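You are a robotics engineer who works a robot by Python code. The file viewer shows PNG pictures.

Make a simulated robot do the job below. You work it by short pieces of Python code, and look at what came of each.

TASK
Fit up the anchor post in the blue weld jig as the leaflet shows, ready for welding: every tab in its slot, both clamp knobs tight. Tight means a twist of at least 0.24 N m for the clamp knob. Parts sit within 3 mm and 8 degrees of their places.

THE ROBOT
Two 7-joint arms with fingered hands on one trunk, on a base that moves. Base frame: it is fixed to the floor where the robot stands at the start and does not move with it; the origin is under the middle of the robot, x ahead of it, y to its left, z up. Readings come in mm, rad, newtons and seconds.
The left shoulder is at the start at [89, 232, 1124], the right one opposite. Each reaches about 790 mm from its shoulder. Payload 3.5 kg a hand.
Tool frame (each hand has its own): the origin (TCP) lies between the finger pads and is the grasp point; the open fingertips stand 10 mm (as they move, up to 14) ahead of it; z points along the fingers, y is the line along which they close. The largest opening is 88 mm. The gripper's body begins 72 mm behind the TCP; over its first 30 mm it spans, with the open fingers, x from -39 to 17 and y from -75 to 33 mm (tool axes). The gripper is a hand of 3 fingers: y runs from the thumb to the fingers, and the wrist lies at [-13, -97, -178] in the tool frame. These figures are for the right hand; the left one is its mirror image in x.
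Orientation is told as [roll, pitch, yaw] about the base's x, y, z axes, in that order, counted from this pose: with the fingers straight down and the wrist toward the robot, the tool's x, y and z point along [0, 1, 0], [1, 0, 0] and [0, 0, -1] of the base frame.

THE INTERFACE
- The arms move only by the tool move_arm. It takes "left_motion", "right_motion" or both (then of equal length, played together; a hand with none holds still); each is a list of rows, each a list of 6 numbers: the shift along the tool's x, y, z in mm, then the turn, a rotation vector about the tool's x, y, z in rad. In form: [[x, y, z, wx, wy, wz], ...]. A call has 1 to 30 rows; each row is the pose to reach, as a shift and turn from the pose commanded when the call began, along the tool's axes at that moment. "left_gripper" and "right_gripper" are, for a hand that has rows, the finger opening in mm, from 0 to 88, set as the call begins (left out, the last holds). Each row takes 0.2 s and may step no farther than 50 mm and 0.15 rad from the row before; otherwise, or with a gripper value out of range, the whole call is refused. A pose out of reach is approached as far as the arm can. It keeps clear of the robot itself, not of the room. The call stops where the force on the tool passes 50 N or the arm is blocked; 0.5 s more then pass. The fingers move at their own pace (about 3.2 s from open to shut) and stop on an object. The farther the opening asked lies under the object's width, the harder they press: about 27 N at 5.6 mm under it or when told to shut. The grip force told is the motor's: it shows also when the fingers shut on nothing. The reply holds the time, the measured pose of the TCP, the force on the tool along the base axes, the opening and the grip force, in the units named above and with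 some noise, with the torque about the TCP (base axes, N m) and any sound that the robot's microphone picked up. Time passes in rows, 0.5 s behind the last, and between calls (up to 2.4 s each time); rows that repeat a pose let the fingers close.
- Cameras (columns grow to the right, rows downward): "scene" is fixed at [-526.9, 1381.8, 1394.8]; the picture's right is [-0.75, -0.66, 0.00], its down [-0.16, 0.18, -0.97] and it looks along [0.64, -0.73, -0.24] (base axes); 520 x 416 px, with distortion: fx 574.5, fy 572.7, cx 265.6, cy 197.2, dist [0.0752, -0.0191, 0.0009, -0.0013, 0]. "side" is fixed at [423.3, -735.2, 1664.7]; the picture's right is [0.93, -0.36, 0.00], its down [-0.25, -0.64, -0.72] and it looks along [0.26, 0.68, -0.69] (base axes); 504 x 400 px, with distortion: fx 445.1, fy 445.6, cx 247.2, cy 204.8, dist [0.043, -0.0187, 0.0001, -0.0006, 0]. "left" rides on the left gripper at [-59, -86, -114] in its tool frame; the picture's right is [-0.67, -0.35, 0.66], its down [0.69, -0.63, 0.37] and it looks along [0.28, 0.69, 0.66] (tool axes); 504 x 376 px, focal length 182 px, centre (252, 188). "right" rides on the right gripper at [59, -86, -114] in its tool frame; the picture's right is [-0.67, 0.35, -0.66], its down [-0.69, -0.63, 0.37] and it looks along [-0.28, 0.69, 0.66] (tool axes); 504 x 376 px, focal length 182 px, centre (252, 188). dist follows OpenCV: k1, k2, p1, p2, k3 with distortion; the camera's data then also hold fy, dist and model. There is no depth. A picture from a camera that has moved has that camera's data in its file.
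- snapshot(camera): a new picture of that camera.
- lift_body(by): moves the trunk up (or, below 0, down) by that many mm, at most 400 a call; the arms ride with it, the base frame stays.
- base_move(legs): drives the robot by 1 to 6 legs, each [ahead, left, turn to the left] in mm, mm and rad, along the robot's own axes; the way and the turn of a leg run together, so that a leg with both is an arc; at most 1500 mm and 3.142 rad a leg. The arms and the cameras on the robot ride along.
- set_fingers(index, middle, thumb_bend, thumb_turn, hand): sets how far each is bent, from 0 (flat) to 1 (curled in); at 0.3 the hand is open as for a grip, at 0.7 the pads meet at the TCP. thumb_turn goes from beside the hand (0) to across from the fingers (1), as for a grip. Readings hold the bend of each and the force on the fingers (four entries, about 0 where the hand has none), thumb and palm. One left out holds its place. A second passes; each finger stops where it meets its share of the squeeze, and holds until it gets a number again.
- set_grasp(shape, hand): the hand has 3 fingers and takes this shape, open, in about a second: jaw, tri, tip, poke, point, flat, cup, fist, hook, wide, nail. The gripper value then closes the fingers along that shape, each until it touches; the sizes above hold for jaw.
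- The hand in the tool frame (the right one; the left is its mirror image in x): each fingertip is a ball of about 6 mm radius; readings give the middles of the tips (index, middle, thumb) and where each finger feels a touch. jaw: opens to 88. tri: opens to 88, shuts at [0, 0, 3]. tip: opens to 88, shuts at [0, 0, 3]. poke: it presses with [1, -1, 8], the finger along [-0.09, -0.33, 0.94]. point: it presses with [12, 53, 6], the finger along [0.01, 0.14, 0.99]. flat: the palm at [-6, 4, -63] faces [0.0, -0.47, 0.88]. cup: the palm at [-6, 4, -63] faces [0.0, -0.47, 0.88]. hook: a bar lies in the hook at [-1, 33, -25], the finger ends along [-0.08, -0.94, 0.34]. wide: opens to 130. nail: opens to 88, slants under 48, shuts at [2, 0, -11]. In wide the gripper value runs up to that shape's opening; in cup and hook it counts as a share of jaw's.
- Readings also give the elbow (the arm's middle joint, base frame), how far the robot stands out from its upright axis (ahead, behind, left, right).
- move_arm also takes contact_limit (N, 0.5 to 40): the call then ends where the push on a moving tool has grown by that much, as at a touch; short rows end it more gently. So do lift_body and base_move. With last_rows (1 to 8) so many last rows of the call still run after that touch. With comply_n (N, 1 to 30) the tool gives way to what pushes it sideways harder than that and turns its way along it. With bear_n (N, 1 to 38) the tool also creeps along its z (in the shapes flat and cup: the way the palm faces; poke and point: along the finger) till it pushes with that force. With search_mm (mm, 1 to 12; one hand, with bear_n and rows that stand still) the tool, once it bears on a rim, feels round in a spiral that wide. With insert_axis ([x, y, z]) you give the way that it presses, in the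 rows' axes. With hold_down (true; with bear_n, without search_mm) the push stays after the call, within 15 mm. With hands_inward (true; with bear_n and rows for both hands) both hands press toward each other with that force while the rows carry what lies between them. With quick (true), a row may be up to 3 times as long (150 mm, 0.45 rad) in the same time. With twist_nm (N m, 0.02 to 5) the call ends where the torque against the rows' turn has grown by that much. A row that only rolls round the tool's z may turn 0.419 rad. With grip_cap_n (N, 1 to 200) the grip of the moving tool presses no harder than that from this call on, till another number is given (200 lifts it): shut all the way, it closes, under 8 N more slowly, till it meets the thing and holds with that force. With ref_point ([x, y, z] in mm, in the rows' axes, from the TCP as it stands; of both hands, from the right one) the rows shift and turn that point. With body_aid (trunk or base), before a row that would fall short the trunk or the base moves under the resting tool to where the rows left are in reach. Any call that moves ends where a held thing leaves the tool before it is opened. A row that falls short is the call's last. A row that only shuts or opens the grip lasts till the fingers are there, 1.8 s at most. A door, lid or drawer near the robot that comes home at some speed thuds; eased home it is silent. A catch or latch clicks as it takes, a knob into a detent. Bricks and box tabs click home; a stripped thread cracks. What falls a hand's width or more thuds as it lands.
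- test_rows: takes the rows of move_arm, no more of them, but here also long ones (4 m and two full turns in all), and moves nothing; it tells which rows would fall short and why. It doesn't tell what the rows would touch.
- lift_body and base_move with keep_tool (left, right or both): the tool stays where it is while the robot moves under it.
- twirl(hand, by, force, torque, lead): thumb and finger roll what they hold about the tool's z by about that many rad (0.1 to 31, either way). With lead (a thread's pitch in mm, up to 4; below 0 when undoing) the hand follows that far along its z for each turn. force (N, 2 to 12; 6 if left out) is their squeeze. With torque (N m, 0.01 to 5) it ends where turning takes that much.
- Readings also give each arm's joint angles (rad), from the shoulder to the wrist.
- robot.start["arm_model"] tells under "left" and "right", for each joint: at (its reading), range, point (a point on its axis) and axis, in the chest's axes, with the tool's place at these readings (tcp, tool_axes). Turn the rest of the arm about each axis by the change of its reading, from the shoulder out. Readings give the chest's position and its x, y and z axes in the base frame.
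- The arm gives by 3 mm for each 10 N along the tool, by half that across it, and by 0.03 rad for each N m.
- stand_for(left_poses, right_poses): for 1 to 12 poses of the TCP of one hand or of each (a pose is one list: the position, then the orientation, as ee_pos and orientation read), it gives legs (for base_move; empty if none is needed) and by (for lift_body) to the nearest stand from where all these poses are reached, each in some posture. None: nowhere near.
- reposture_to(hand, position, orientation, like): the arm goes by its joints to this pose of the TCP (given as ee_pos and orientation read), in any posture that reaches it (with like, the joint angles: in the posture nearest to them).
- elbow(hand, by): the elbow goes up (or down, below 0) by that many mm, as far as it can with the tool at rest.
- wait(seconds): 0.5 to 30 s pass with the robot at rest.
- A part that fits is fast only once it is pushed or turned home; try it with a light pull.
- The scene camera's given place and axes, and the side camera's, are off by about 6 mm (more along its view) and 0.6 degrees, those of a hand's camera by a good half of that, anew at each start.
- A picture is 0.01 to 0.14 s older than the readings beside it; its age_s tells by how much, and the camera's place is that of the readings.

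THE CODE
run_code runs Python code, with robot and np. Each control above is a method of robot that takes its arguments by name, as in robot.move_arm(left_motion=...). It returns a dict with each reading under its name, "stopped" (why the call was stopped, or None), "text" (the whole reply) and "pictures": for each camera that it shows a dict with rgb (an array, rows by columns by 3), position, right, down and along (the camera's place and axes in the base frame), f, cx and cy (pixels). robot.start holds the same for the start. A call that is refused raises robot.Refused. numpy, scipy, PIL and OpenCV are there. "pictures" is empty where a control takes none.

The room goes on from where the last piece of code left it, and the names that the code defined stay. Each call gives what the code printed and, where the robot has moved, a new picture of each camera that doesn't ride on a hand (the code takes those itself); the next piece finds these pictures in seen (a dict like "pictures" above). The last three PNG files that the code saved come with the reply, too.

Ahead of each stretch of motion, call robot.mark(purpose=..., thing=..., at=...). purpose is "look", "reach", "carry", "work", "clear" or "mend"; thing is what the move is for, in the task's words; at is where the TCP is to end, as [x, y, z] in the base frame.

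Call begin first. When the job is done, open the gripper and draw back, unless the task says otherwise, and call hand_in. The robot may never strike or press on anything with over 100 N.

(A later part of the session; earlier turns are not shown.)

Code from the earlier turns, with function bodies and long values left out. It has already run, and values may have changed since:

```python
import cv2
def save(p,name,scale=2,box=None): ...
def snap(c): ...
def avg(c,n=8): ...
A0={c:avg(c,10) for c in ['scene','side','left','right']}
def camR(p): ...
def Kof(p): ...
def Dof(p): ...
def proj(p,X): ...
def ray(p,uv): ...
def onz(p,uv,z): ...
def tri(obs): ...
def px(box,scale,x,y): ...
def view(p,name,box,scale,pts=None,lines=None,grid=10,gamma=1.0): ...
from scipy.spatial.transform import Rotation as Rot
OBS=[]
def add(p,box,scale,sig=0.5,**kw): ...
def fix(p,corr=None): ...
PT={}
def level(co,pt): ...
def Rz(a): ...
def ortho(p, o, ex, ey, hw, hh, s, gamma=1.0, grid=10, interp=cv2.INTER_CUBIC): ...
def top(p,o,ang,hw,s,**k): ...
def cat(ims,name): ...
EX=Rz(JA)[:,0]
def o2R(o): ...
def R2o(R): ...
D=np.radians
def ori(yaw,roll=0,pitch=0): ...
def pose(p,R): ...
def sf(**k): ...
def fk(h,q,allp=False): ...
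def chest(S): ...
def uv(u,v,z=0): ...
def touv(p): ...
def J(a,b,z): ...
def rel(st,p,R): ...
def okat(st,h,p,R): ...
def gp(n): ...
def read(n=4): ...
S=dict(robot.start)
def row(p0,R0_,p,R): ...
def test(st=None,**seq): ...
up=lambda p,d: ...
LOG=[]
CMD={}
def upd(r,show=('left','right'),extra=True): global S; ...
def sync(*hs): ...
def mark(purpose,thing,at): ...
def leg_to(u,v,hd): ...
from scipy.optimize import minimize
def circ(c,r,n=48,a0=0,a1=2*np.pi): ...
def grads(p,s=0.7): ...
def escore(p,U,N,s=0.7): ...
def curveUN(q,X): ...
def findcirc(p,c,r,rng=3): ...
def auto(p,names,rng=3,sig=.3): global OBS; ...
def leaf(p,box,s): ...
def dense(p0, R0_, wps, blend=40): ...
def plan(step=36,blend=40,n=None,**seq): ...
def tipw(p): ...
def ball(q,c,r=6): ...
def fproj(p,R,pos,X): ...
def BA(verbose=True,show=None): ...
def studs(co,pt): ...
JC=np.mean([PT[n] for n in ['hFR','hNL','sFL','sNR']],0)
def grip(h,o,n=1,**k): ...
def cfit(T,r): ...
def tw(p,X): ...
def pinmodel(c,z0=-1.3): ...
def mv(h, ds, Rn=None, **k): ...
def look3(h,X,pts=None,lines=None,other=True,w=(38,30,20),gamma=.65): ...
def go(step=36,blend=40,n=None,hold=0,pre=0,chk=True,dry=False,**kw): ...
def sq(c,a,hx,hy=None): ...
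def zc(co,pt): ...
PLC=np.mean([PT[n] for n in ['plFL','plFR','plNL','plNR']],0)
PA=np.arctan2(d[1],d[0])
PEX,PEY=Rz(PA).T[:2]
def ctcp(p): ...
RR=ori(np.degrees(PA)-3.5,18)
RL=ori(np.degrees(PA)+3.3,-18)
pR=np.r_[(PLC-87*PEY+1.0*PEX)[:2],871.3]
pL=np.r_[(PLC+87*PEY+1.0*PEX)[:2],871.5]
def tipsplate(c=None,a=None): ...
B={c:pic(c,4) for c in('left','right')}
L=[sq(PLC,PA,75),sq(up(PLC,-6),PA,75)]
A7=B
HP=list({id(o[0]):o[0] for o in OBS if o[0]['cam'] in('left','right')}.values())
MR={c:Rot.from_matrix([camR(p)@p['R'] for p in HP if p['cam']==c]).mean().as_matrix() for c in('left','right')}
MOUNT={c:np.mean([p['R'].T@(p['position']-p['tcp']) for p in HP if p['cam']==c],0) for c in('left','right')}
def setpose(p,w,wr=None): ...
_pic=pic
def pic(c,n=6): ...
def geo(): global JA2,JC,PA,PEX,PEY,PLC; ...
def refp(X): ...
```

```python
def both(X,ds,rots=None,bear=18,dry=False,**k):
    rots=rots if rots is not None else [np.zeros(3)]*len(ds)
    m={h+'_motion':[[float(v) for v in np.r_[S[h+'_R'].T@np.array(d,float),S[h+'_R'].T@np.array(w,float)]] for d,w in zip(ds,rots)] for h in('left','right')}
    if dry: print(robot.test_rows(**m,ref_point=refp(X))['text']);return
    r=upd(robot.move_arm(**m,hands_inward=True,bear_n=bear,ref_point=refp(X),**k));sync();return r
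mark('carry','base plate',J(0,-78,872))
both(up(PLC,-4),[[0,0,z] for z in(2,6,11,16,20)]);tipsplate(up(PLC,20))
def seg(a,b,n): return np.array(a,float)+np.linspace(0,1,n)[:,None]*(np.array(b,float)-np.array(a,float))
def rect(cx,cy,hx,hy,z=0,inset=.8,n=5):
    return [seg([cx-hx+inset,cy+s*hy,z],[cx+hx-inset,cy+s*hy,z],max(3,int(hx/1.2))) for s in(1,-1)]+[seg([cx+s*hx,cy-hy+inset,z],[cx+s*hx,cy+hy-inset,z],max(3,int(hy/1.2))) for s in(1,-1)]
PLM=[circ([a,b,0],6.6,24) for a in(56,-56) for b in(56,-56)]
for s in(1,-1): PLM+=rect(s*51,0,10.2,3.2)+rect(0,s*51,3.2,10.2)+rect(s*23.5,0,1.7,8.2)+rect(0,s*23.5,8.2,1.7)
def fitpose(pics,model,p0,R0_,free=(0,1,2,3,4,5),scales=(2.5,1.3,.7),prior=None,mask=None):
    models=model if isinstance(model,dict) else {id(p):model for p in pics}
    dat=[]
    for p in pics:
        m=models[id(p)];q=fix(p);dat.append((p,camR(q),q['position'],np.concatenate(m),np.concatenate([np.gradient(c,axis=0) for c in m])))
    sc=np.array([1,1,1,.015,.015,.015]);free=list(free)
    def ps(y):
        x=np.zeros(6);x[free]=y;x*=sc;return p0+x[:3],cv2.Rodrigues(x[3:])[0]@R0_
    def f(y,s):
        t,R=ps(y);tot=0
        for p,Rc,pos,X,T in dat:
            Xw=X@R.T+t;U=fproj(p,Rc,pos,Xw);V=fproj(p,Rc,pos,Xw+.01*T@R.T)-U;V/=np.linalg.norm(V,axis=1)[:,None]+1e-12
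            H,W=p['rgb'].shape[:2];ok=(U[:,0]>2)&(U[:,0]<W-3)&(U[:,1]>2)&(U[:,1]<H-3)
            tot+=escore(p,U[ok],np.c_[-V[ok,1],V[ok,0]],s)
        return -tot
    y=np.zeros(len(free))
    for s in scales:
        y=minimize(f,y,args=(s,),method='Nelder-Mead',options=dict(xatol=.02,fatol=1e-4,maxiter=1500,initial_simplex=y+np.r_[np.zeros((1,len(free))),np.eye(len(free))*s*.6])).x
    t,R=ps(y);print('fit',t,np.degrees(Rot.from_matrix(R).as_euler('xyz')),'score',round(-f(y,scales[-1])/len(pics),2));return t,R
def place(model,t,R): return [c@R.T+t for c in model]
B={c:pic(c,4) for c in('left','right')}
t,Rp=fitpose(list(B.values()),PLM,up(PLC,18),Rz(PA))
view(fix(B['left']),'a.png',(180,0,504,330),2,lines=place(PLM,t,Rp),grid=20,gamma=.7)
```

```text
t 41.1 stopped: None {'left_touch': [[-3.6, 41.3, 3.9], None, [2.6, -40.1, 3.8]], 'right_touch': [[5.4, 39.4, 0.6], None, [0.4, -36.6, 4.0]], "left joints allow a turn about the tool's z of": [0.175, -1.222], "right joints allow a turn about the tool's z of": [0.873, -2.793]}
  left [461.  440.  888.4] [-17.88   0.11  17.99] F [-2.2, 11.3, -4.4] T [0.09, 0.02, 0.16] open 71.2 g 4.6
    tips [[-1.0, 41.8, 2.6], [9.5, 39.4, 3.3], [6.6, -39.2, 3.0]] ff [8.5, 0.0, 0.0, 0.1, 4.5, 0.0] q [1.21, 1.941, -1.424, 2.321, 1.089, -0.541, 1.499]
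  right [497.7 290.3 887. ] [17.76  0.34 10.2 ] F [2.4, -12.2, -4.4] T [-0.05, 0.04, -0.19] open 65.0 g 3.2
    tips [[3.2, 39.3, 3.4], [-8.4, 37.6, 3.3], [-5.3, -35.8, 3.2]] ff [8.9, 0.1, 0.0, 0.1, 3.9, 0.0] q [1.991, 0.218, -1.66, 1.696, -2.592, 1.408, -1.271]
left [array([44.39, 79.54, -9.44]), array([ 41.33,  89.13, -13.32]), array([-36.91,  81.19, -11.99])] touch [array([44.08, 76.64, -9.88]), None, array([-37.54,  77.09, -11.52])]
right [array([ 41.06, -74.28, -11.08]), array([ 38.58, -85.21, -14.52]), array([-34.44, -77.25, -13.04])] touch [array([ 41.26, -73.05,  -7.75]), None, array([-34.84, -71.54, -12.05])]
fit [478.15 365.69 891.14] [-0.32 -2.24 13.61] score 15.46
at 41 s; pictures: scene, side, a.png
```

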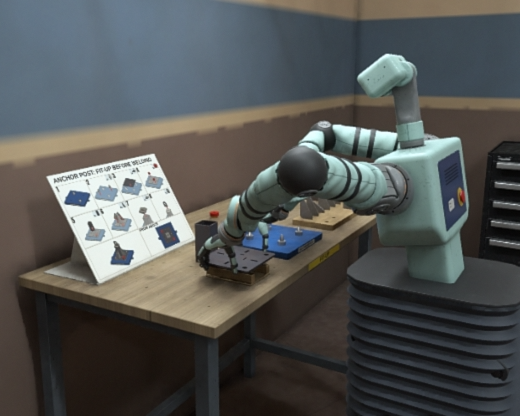

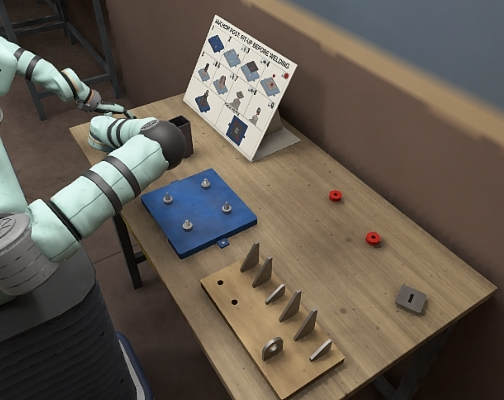

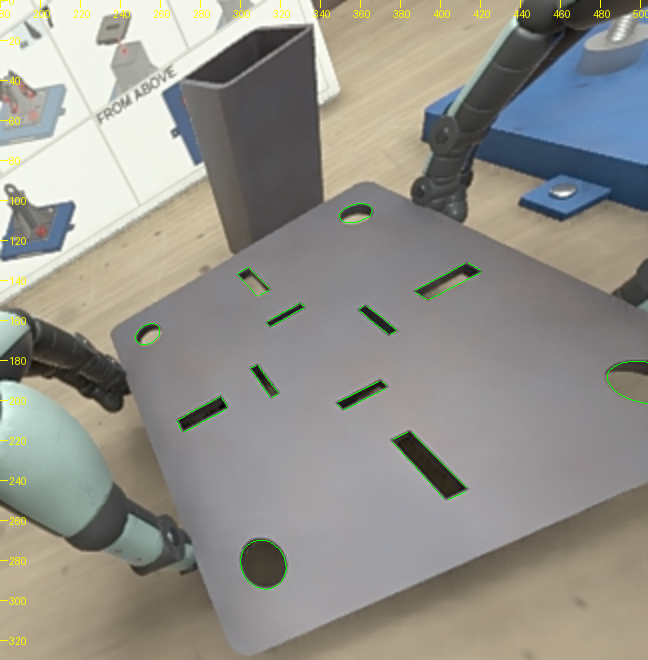

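```python
print(LOG[-2]['left_bend'],LOG[-2]['right_bend'],S['left_bend'],S['right_bend'])
both(up(t,-4),[[0,0,0]]*3,bear=18);print(S['left_bend'],S['right_bend'])
B={c:pic(c,4) for c in('left','right')}
t,Rp=fitpose(list(B.values()),PLM,t,Rp)
def tipsrel(t,Rp):
    for h in('left','right'):
        print(h,[Rp.T@(S[h+'_ee_pos']+S[h+'_R']@x-t) for x in S[h+'_fingertips']],'touch',[None if x is None else Rp.T@(S[h+'_ee_pos']+S[h+'_R']@x-t) for x in S.get(h+'_touch',[])])
tipsrel(t,Rp)
view(fix(B['left']),'a.png',(180,0,504,330),3,lines=place(PLM,t,Rp),grid=20,gamma=.7)
```

```text
[0.38, 0.38, 0.38, 1.0] [0.38, 0.38, 0.38, 1.0] [0.37, 0.4, 0.37, 1.0] [0.4, 0.41, 0.41, 1.0]
t 42.2 stopped: None {'left_mean force': [-2.59, 12.22, -0.83], 'left_touch': [[-2.1, 42.0, 3.0], None, None], 'right_mean force': [2.7, -13.73, -3.7], 'right_touch': [[2.6, 39.5, 1.2], None, [-1.2, -41.3, 7.9]], "left joints allow a turn about the tool's z of": [0.175, -1.222], "right joints allow a turn about the tool's z of": [0.698, -2.793]}
  left [460.  437.6 889.7] [-17.88   0.34  18.56] F [-2.1, 11.7, -1.7] T [-0.02, 0.14, 0.52] open 68.8 g 0.8
    tips [[0.1, 42.5, 1.9], [10.3, 40.0, 2.9], [-0.5, -38.9, 2.7]] ff [13.7, 0.0, 0.1, 0.0, 0.0, 0.0] q [1.213, 1.937, -1.419, 2.327, 1.089, -0.56, 1.524]
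  right [495.  291.6 887.8] [17.59  0.52  9.97] F [2.4, -12.8, -3.7] T [-0.08, 0.14, -0.26] open 68.2 g 0.9
    tips [[0.9, 39.5, 2.9], [-9.3, 40.2, 2.9], [-4.3, -38.8, 2.6]] ff [12.0, 0.1, 0.0, 0.1, 2.8, 0.1] q [1.995, 0.209, -1.656, 1.688, -2.583, 1.415, -1.272]
[0.37, 0.39, 0.39, 0.99] [0.4, 0.39, 0.39, 1.0]
fit [475.97 366.62 885.99] [ 0.01 -8.37 11.96] score 16.36
left [array([41.14, 77.15, -4.43]), array([36.99, 86.2 , -7.94]), array([-38.78,  66.97,   7.24])] touch [array([40.87, 74.68, -4.77]), None, None]
right [array([ 41.98, -76.97,  -7.22]), array([ 41.86, -86.71, -10.32]), array([-35.7 , -79.3 ,   3.62])] touch [array([ 42.35, -75.87,  -5.12]), None, array([-38.65, -74.66,  -0.08])]
at 42 s; pictures: scene, side, a.png
```

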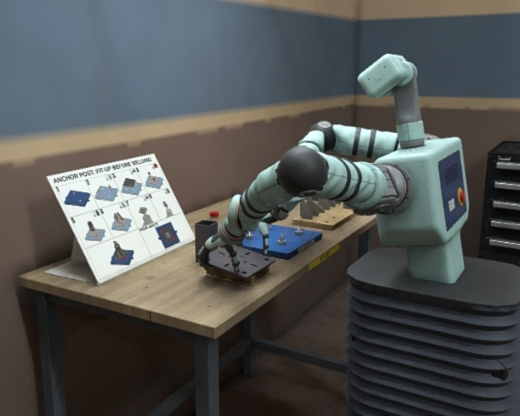

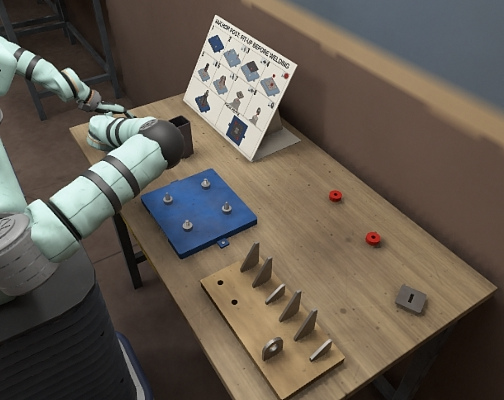

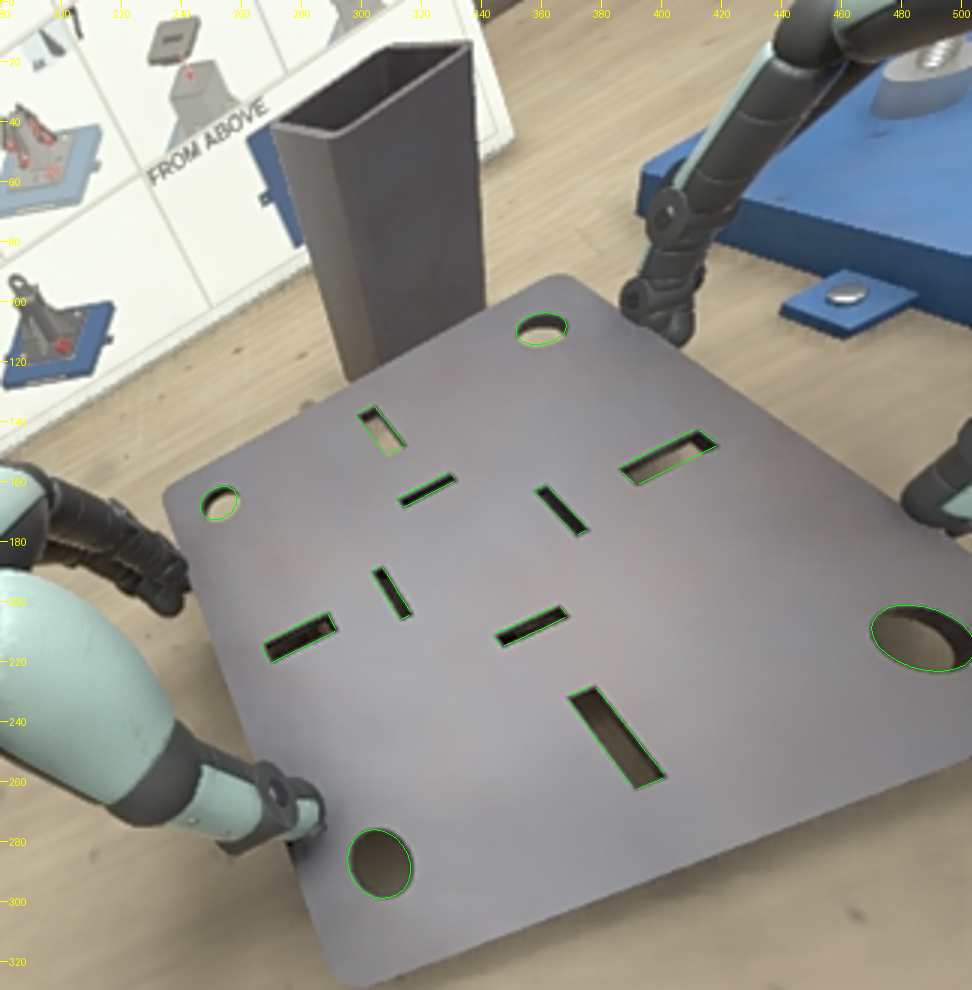

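```python
mark('mend','base plate',up(S['right_ee_pos'],-10))
ax=Rz(D(12))[:,1];X=t+Rp@[-63,0,-6]
both(X,[[0,0,0],[0,0,0],[0,0,-.3],[0,0,-.6],[0,0,-1]],[ax*D(a) for a in(1.5,3.5,5.5,7.2,8.4)],bear=13)
B={c:pic(c,4) for c in('left','right')}
t,Rp=fitpose(list(B.values()),PLM,np.r_[t[:2]+[1.4,.3],875.6],Rz(D(12)));tipsrel(t,Rp)
def pinchR(h,a,tilt=33):
    return ori(np.degrees(a)+(90 if h=='left' else -90),0,90-tilt)
def pinchP(h,c,a,d,dz=0):
    s=1 if h=='left' else -1
    return np.array(c)+Rz(a)@[1.5,s*d,dz]
print(pinchR('left',0),pinchR('right',0))
a=D(12)
for tilt in(33,40):
  print(test(**{h:[(pinchP(h,t,a,115,25),S[h+'_R']),(pinchP(h,t,a,115,25),pinchR(h,a,tilt)),(pinchP(h,t,a,100,-3),pinchR(h,a,tilt)),(pinchP(h,t,a,62,-3),pinchR(h,a,tilt)),(pinchP(h,t,a,62,50),pinchR(h,a,tilt)),(pinchP(h,JC,a,62,65),pinchR(h,a,tilt)),(pinchP(h,JC,a,62,15),pinchR(h,a,tilt)),(pinchP(h,JC,a,100,15),pinchR(h,a,tilt))] for h in('left','right')}))
```

```text
t 43.0 stopped: stopped in row 2 (left hand): the held thing left the tool; the commanded pose is now the measured one {'left_touch': [[-4.8, 41.5, 4.5], None, None], 'right_touch': [[4.6, 39.0, 1.7], None, [0.3, -41.8, 7.4]], "left joints allow a turn about the tool's z of": [0.175, -1.222], "right joints allow a turn about the tool's z of": [0.873, -2.793], 'stopped in row 2 (left hand)': 'the held thing left the tool; the commanded pose is now the measured one'}
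  left [460.5 440.2 887.8] [-17.76   0.92  19.42] F [-0.7, 8.8, -3.2] T [0.0, 0.08, 0.36] open 71.2 g 0.0
    tips [[-2.1, 42.7, 3.1], [9.5, 42.1, 2.8], [-0.2, -41.9, 2.8]] ff [8.9, 0.1, 0.0, 0.0, 0.0, 0.0] q [1.211, 1.934, -1.417, 2.321, 1.107, -0.576, 1.527]
  right [496.8 290.6 885.9] [17.48  1.43  9.34] F [0.0, -8.2, -3.2] T [-0.09, 0.15, -0.18] open 68.2 g 0.4
    tips [[1.4, 39.5, 3.0], [-9.3, 40.2, 2.9], [-2.5, -38.5, 3.0]] ff [7.2, 0.1, 0.0, 0.0, 2.0, 0.0] q [1.99, 0.209, -1.655, 1.681, -2.566, 1.415, -1.278]
fit [476.82 367.57 884.74] [ 0.36 -7.3  11.73] score 14.13
left [array([41.13, 77.18, -5.68]), array([38.6 , 88.12, -8.69]), array([-42.14,  67.82,   6.11])] touch [array([40.28, 74.05, -6.04]), None, None]
right [array([ 42.76, -78.89,  -7.27]), array([ 42.55, -89.16, -10.34]), array([-34.61, -79.28,   3.43])] touch [array([ 42.71, -76.2 ,  -5.05]), None, array([-38.21, -75.17,   0.56])]
[[-1.    0.   -0.  ]
 [ 0.    0.54 -0.84]
 [ 0.   -0.84 -0.54]] [[ 1.    0.   -0.  ]
 [ 0.   -0.54  0.84]
 [ 0.   -0.84 -0.54]]
every row is in reach
left fingertips at the last pose, as now bent (base frame): [[563.0, 205.0, 839.0], [552.0, 202.0, 841.0], [569.0, 159.0, 910.0]]
right fingertips at the last pose, as now bent (base frame): [[617.0, -24.0, 841.0], [605.0, -27.0, 840.0], [602.0, 16.0, 906.0]]
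every row is in reach
left fingertips at the last pose, as now bent (base frame): [[562.0, 209.0, 842.0], [551.0, 206.0, 843.0], [570.0, 156.0, 907.0]]
right fingertips at the last pose, as now bent (base frame): [[618.0, -28.0, 843.0], [606.0, -31.0, 842.0], [601.0, 19.0, 903.0]]
at 43 s; pictures: scene, side
```

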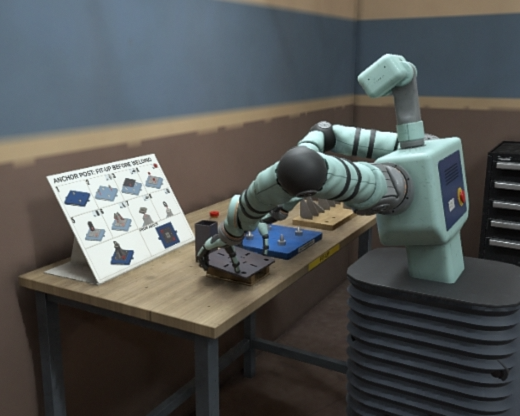

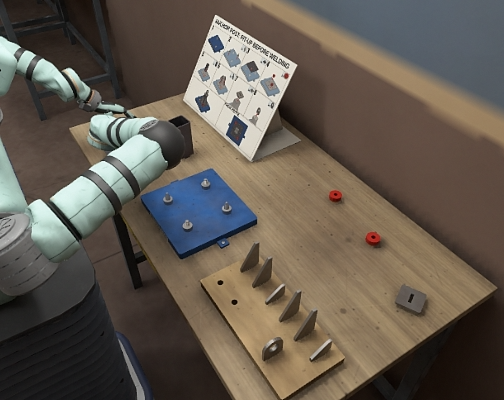

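```python
ax=Rz(D(11.7))[:,1];X=t+Rp@[-63,0,-6]
both(X,[[0,0,0],[0,0,0],[0,0,-.5],[0,0,-1]],[ax*D(a) for a in(2,4.2,6.2,7.4)],bear=12)
B={c:pic(c,4) for c in('left','right')}
t,Rp=fitpose(list(B.values()),PLM,np.r_[t[:2]+[1.2,.3],875.6],Rz(D(11.7)));tipsrel(t,Rp)
view(fix(B['left']),'a.png',(180,0,504,330),2,lines=place(PLM,t,Rp),grid=20,gamma=.7)
```

```text
t 44.2 stopped: None {'left_touch': [[-7.6, 41.7, 4.5], None, None], 'right_touch': [[3.6, 37.7, 3.4], None, [0.0, -43.0, 9.0]], "left joints allow a turn about the tool's z of": [0.175, -1.396], "right joints allow a turn about the tool's z of": [0.873, -1.222]}
  left [461.1 441.  879.8] [-16.73   8.19  19.94] F [-0.7, 12.6, -3.1] T [0.08, 0.16, 0.54] open 71.6 g 0.1
    tips [[-4.4, 41.3, 3.4], [9.5, 42.1, 2.8], [-0.2, -41.9, 2.8]] ff [13.4, 0.0, 0.0, 0.0, 0.2, 0.0] q [1.246, 1.871, -1.407, 2.244, 1.41, -0.7, 1.358]
  right [497.7 289.8 876. ] [16.84  8.48  8.94] F [1.5, -12.4, -3.2] T [-0.08, 0.13, -0.2] open 68.3 g 1.1
    tips [[1.2, 37.9, 3.1], [-9.3, 40.2, 2.9], [-3.1, -39.7, 2.0]] ff [10.3, 0.1, 0.0, 0.0, 2.8, 0.0] q [1.937, 0.222, -1.613, 1.614, -2.436, 1.363, -1.374]
fit [477.5  365.91 875.7 ] [-0.19  0.05 10.98] score 15.34
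left [array([39.12, 78.05, -3.46]), array([37.32, 91.43, -6.93]), array([-42.98,  69.32,   7.66])] touch [array([40.02, 74.77, -3.66]), None, None]
right [array([ 42.49, -77.81,  -8.1 ]), array([ 43.99, -87.97, -11.29]), array([-34.41, -79.54,   3.08])] touch [array([ 42.44, -75.42,  -7.66]), None, array([-38.34, -74.39,  -2.16])]
at 44 s; pictures: scene, side, a.png
```

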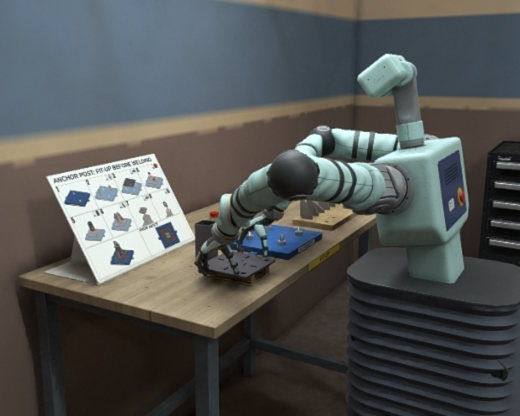

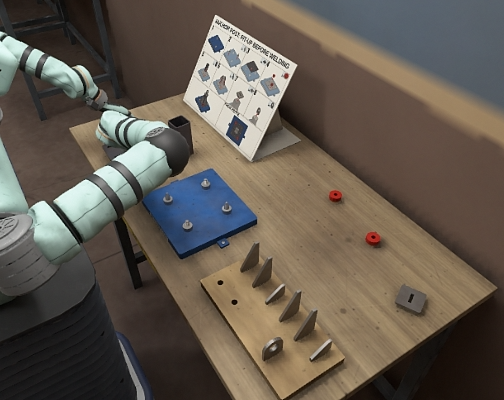

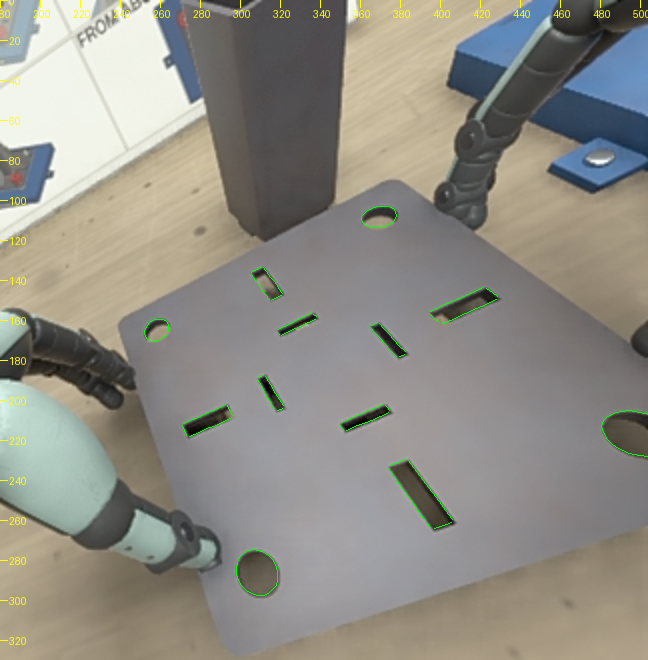

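```python
PC=np.r_[t[:2],875.6];a=D(11.0);TILT=35
def pinchP(h,c,a,d,dz=0):
    s=1 if h=='left' else -1
    return np.array(c)+Rz(a)@[1.5,s*d,dz]
SEQ={}
for h,s in(('left',1),('right',-1)):
    p,Rc=CMD[h];o=s*Rz(a)[:,1]
    SEQ[h]=[(p+17*o+[0,0,2],Rc),(p+24*o+[0,0,28],Rc),(pinchP(h,PC,a,104,26),pinchR(h,a,TILT)),(pinchP(h,PC,a,90,-1),pinchR(h,a,TILT))]
mark('mend','base plate',pinchP('right',PC,a,63.5,-1.3))
go(step=34,blend=14,left_gripper=24,right_gripper=24,**SEQ)
B={c:pic(c,4) for c in('left','right')}
t,Rp=fitpose(list(B.values()),PLM,PC,Rz(a));tipsrel(t,Rp)
view(fix(B['left']),'a.png',(0,0,504,376),2.5,lines=place(PLM,t,Rp),grid=20,gamma=.7)
view(fix(B['right']),'b.png',(0,0,504,376),2.5,lines=place(PLM,t,Rp),grid=20,gamma=.7)
view(fix(pic('scene')),'c.png',(180,190,300,300),8,gamma=.7)
```

```text
t 45.2 stopped: stopped in row 3 (right hand): the held thing left the tool; the commanded pose is now the measured one {"left joints allow a turn about the tool's z of": [0.175, -1.396], "right joints allow a turn about the tool's z of": [1.222, -1.222], 'stopped in row 3 (right hand)': 'the held thing left the tool; the commanded pose is now the measured one'}
  left [458.6 461.3 905.4] [-17.7   10.37  21.66] F [0.0, 0.0, 0.0] T [0.04, -0.01, -0.02] open 28.1 g 3.2
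    tips [[-5.0, 18.1, 3.1], [9.6, 19.3, 2.7], [-0.5, -20.1, 1.9]] ff [0.0, 0.0, 0.0, 0.0, 0.1, 0.1] q [1.281, 1.932, -1.375, 2.196, 1.674, -0.75, 1.183]
  right [500.1 269.6 903.9] [18.51 10.89  6.42] F [-0.4, -0.3, 0.2] T [0.03, 0.0, 0.01] open 27.1 g 0.0
    tips [[5.1, 18.6, 2.7], [-9.5, 22.7, 2.0], [0.3, -17.4, 3.3]] ff [0.0, 0.1, 0.0, 0.0, 0.0, 0.1] q [1.958, 0.321, -1.574, 1.707, -2.388, 1.389, -1.354]
   err left [-3.2   6.76 30.8 ] [ 33.35 -36.67 -64.89]
   err right [ 3.96 -8.25 29.3 ] [-13.95 -47.74  70.13]
fit [477.01 365.9  876.29] [ 0.12  0.21 11.29] score 14.77
left [array([18.83, 94.76, 24.31]), array([ 16.76, 108.63,  20.07]), array([-19.04,  92.58,  30.84])] touch []
right [array([ 22.21, -94.77,  23.45]), array([  24.3 , -109.07,   18.81]), array([-13.79, -96.07,  28.07])] touch []
at 45 s; pictures: scene, side, a.png, b.png, c.png
```

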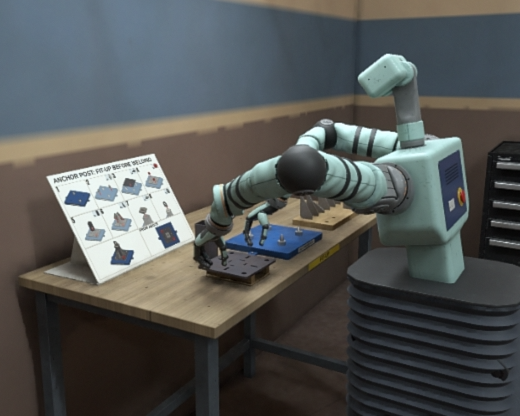

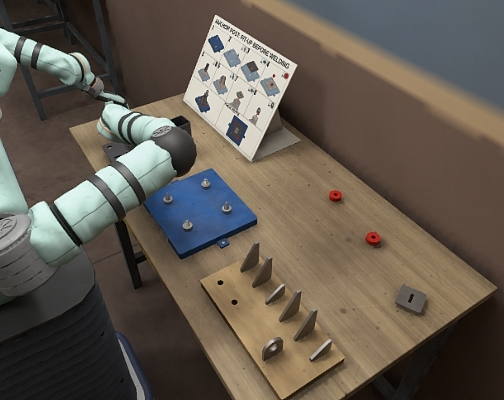

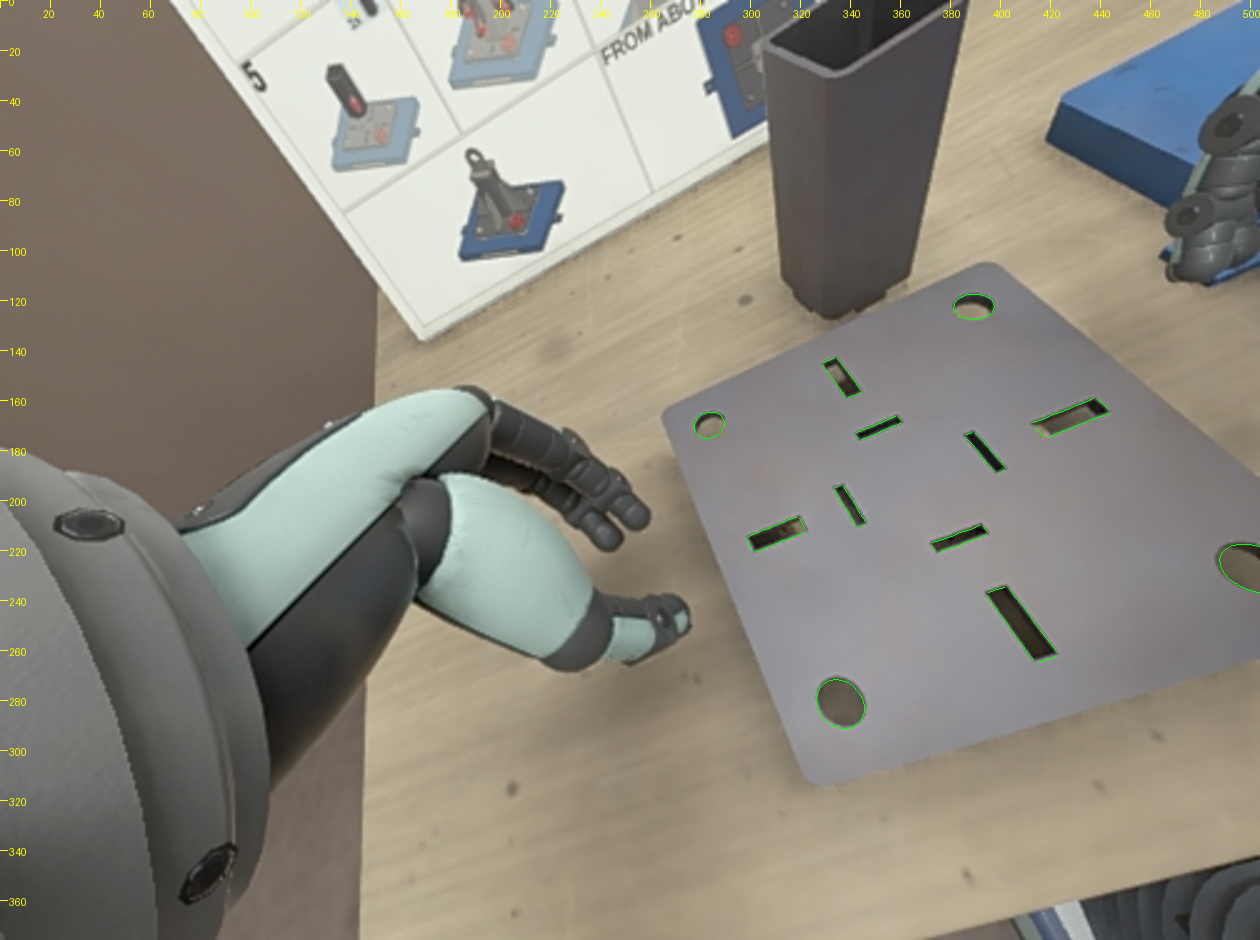

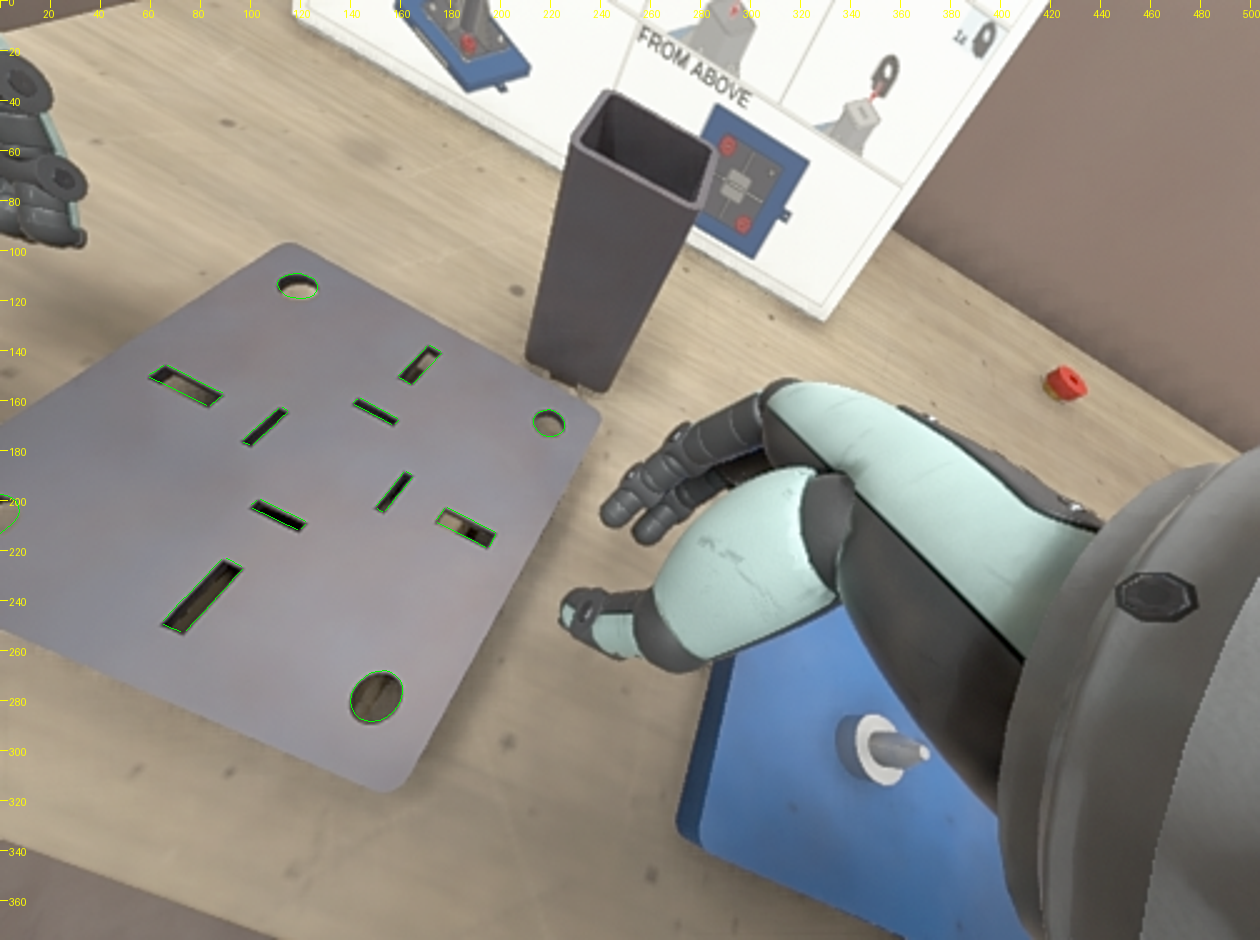

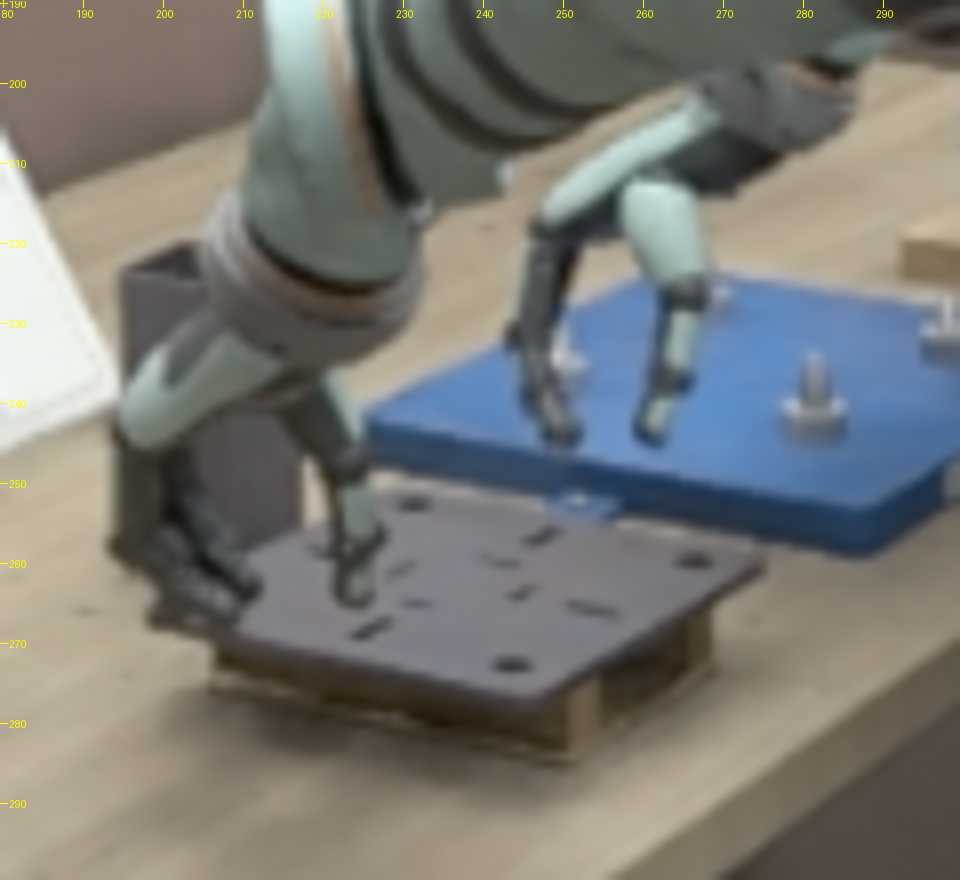

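```python
A8=B
PC=np.r_[t[:2],875.6];a=D(11.3)
SEQ={h:[(pinchP(h,PC,a,102,24),pinchR(h,a,TILT)),(pinchP(h,PC,a,90,-1),pinchR(h,a,TILT))] for h in('left','right')}
go(step=36,blend=14,**SEQ)
B={c:pic(c,4) for c in('left','right')}
tipsrel(PC,Rz(a))
L=place(PLM,PC,Rz(a))+[sq(PC,a,75),sq(up(PC,-6),a,75)]
view(fix(B['left']),'a.png',(0,0,504,376),2.5,lines=L,grid=20,gamma=.7)
view(fix(B['right']),'b.png',(0,0,504,376),2.5,lines=L,grid=20,gamma=.7)
view(fix(pic('scene')),'c.png',(180,190,300,300),8,gamma=.7)
```

```text
t 48.7 stopped: None {"left joints allow a turn about the tool's z of": [0.873, -0.698], "right joints allow a turn about the tool's z of": [3.84, -1.047]}
  left [460.7 452.8 875.3] [ -0.06  55.18 101.18] F [-0.4, -0.3, 0.1] T [0.03, 0.0, 0.0] open 22.3 g 0.1
    tips [[-4.9, 17.9, 3.6], [9.1, 18.3, 3.8], [0.0, -18.1, 3.5]] ff [0.0, 0.0, 0.1, 0.0, 0.0, 0.0] q [1.283, 1.737, -1.405, 1.887, 2.363, -1.243, 2.19]
  right [495.9 276.7 874.9] [  0.11  54.77 -78.5 ] F [0.0, 0.3, -0.6] T [0.01, 0.0, 0.01] open 24.9 g 0.1
    tips [[5.1, 18.6, 2.7], [-9.0, 18.4, 2.4], [-1.0, -19.1, 1.3]] ff [0.0, 0.1, 0.0, 0.1, 0.0, 0.0] q [1.567, 0.304, -1.248, 1.567, -2.213, 1.52, -0.449]
   err left [-0.14 -1.65  0.7 ] [-0.17 -0.07 -0.07]
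   err right [-0.21 -1.23  0.3 ] [-0.21 -0.11  0.11]
left [array([  5.95,  95.68, -17.05]), array([ -8.04,  95.76, -17.5 ]), array([ 1.01, 75.21, 12.56])] touch []
right [array([  6.18, -99.68, -17.45]), array([ -7.92, -99.84, -17.13]), array([  0.01, -79.09,  14.15])] touch []
at 49 s; pictures: scene, side, a.png, b.png, c.png
```

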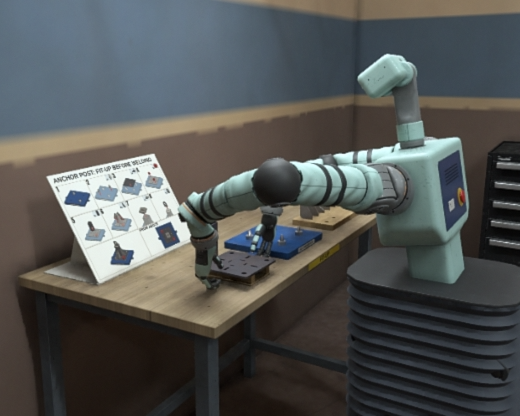

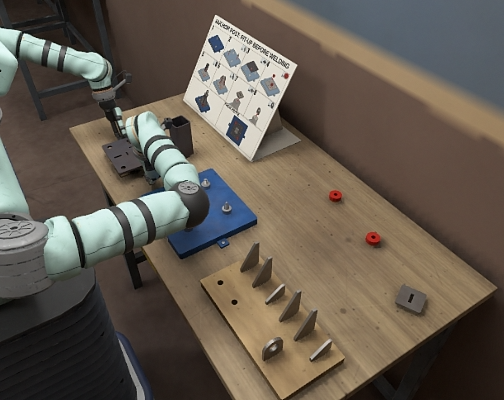

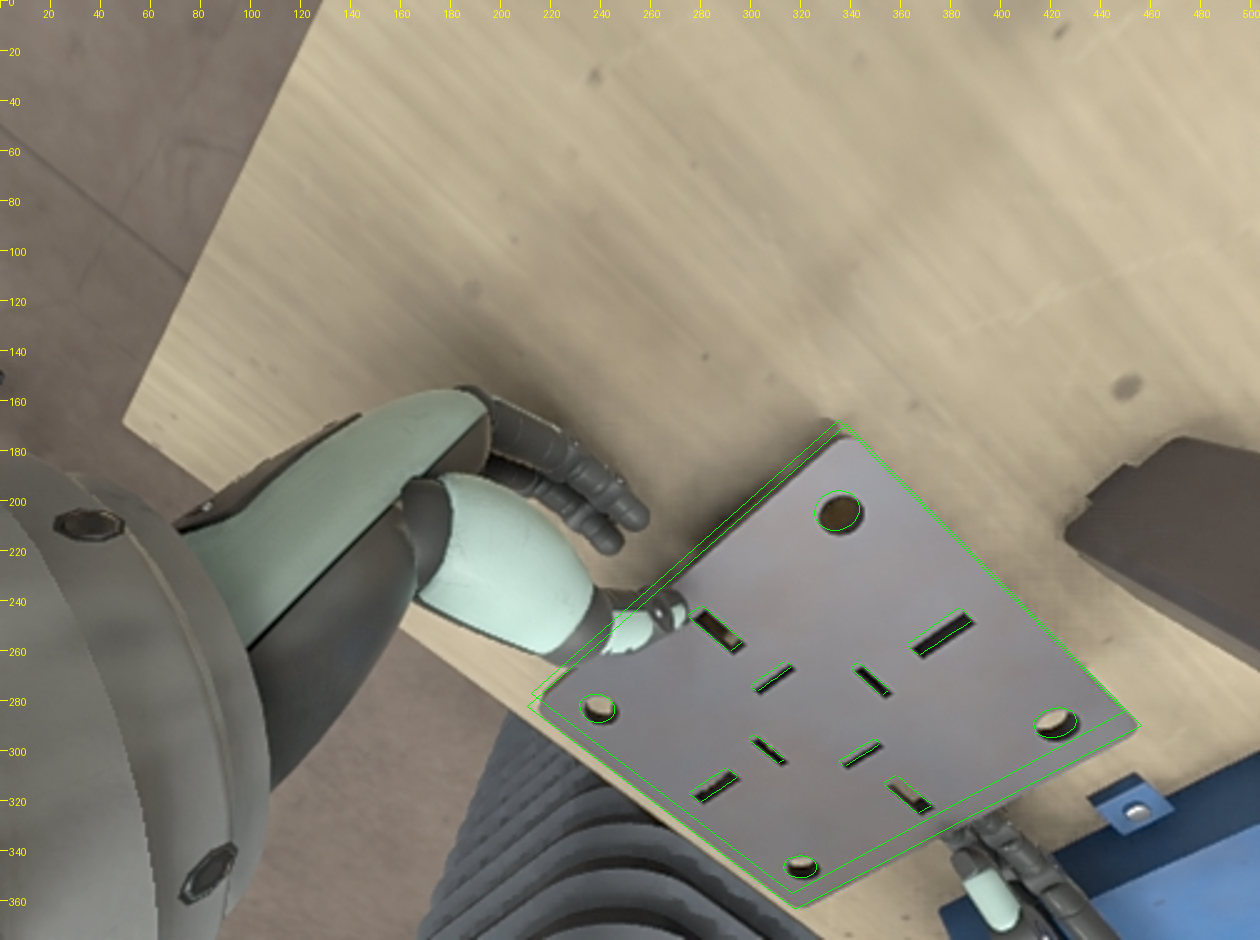

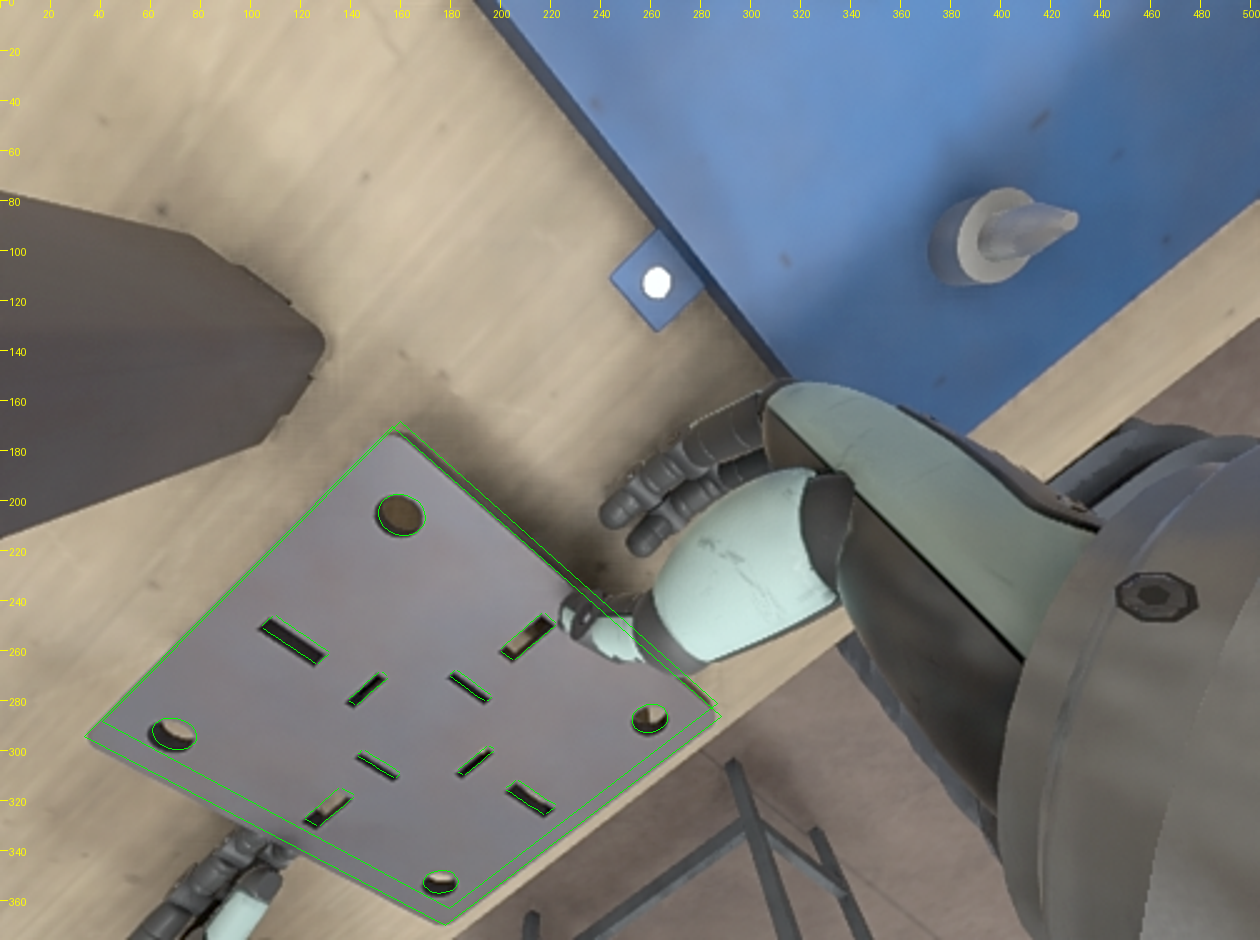

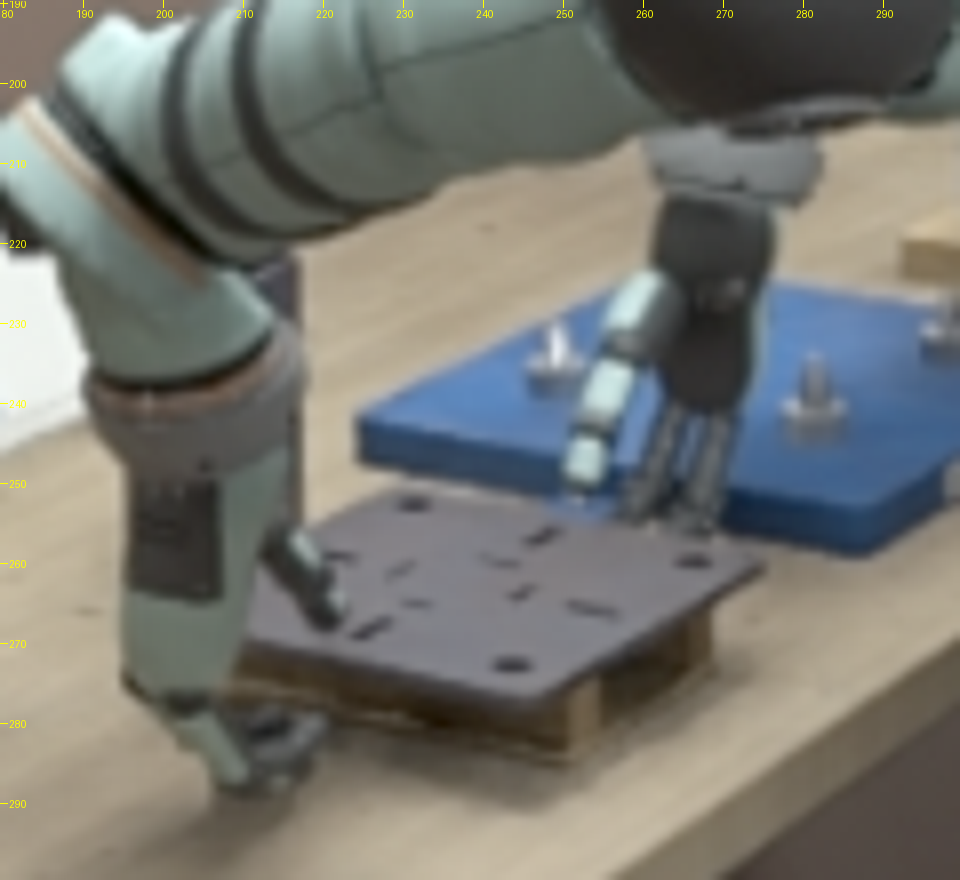

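```python
SEQ={h:[(pinchP(h,PC,a,d,-1.3)+.4*EX,pinchR(h,a,TILT))] for h,d in(('left',62.5),('right',63.5))}
mark('reach','base plate',SEQ['right'][0][0])
go(n=4,contact_limit=5,**SEQ)
tipsrel(PC,Rz(a))
if S['stopped'] is None:
    upd(robot.move_arm(left_motion=[[0]*6],right_motion=[[0]*6],left_gripper=0,right_gripper=0,grip_cap_n=20));sync();tipsrel(PC,Rz(a))
B={c:pic(c,4) for c in('left','right')}
t,Rp=fitpose(list(B.values()),PLM,PC,Rz(a))
view(fix(pic('scene')),'c.png',(180,190,300,300),8,gamma=.7)
```

```text
t 50.3 stopped: None {"left joints allow a turn about the tool's z of": [0.873, -0.698], "right joints allow a turn about the tool's z of": [3.665, -1.047]}
  left [466.3 428.5 875.6] [ -0.17  55.18 101.07] F [0.0, 0.3, 0.1] T [-0.01, -0.01, 0.01] open 22.3 g 0.0
    tips [[-4.9, 17.9, 3.6], [9.1, 18.3, 3.8], [0.0, -18.1, 3.5]] ff [0.1, 0.0, 0.0, 0.0, 0.0, 0.0] q [1.297, 1.709, -1.398, 1.943, 2.313, -1.223, 2.279]
  right [494.1 305.1 874.2] [ -0.34  55.   -78.9 ] F [-1.1, 0.3, 0.3] T [0.01, -0.01, 0.02] open 24.9 g 0.0
    tips [[5.1, 18.6, 2.7], [-9.0, 18.4, 2.4], [-1.0, -19.1, 1.3]] ff [0.0, 0.0, 0.0, 0.0, 0.0, 0.0] q [1.592, 0.215, -1.248, 1.452, -2.197, 1.506, -0.468]
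   err left [-0.32  0.94  1.3 ] [-0.15 -0.13 -0.09]
   err right [ 2.79  1.1  -0.1 ] [-0.03  0.19  0.09]
left [array([  6.71,  70.75, -16.74]), array([ -7.29,  70.83, -17.21]), array([ 1.72, 50.28, 12.86])] touch []
right [array([  9.9 , -71.41, -18.2 ]), array([ -4.2 , -71.57, -17.82]), array([  3.88, -50.95,  13.5 ])] touch []
t 52.0 stopped: None {'left_mean force': [-0.05, -0.52, 0.23], 'left_touch': [[-5.3, 6.7, -2.0], [9.0, 5.2, 1.8], [0.6, -4.3, 3.2]], 'right_mean force': [-0.17, 0.12, -0.19], 'right_touch': [[2.6, 6.5, -1.8], [-8.9, 3.7, 0.7], [-2.4, -5.6, 4.5]], "left joints allow a turn about the tool's z of": [0.873, -0.698], "right joints allow a turn about the tool's z of": [3.665, -1.047]}
  left [466.7 428.  875.5] [  0.06  55.41 101.07] F [0.0, -1.3, 0.4] T [-0.12, -0.01, -0.04] open 4.9 g 19.9
    tips [[-5.9, 7.8, 3.4], [8.5, 7.8, 3.3], [-0.1, -6.2, 1.8]] ff [11.2, 5.6, 0.1, 0.0, 20.4, 0.0] q [1.295, 1.709, -1.398, 1.943, 2.316, -1.222, 2.274]
  right [493.2 305.9 873. ] [ -0.34  55.46 -78.95] F [1.4, 2.0, 0.1] T [0.21, 0.04, 0.03] open 4.3 g 20.2
    tips [[2.3, 7.8, 2.9], [-10.2, 6.5, 2.3], [-1.9, -7.1, 1.2]] ff [14.0, 5.3, 0.1, 0.0, 20.6, 0.0] q [1.588, 0.216, -1.244, 1.454, -2.199, 1.501, -0.466]
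left [array([ 7.96, 64.52, -8.45]), array([-6.44, 64.67, -8.39]), array([ 2.14, 57.92,  3.98])] touch [array([ 7.38, 68.34, -4.48]), array([-6.93, 64.43, -5.4 ]), array([ 1.44, 57.85,  1.62])]
right [array([  6.4 , -64.04, -10.68]), array([ -6.1 , -63.8 ,  -9.22]), array([  2.24, -56.99,   2.57])] touch [array([  6.71, -67.17,  -6.94]), array([ -4.79, -63.53,  -6.01]), array([  1.73, -55.13,  -0.53])]
fit [478.31 366.5  877.24] [ 0.1  -0.37 11.36] score 14.38
at 52 s; pictures: scene, side, c.png
```

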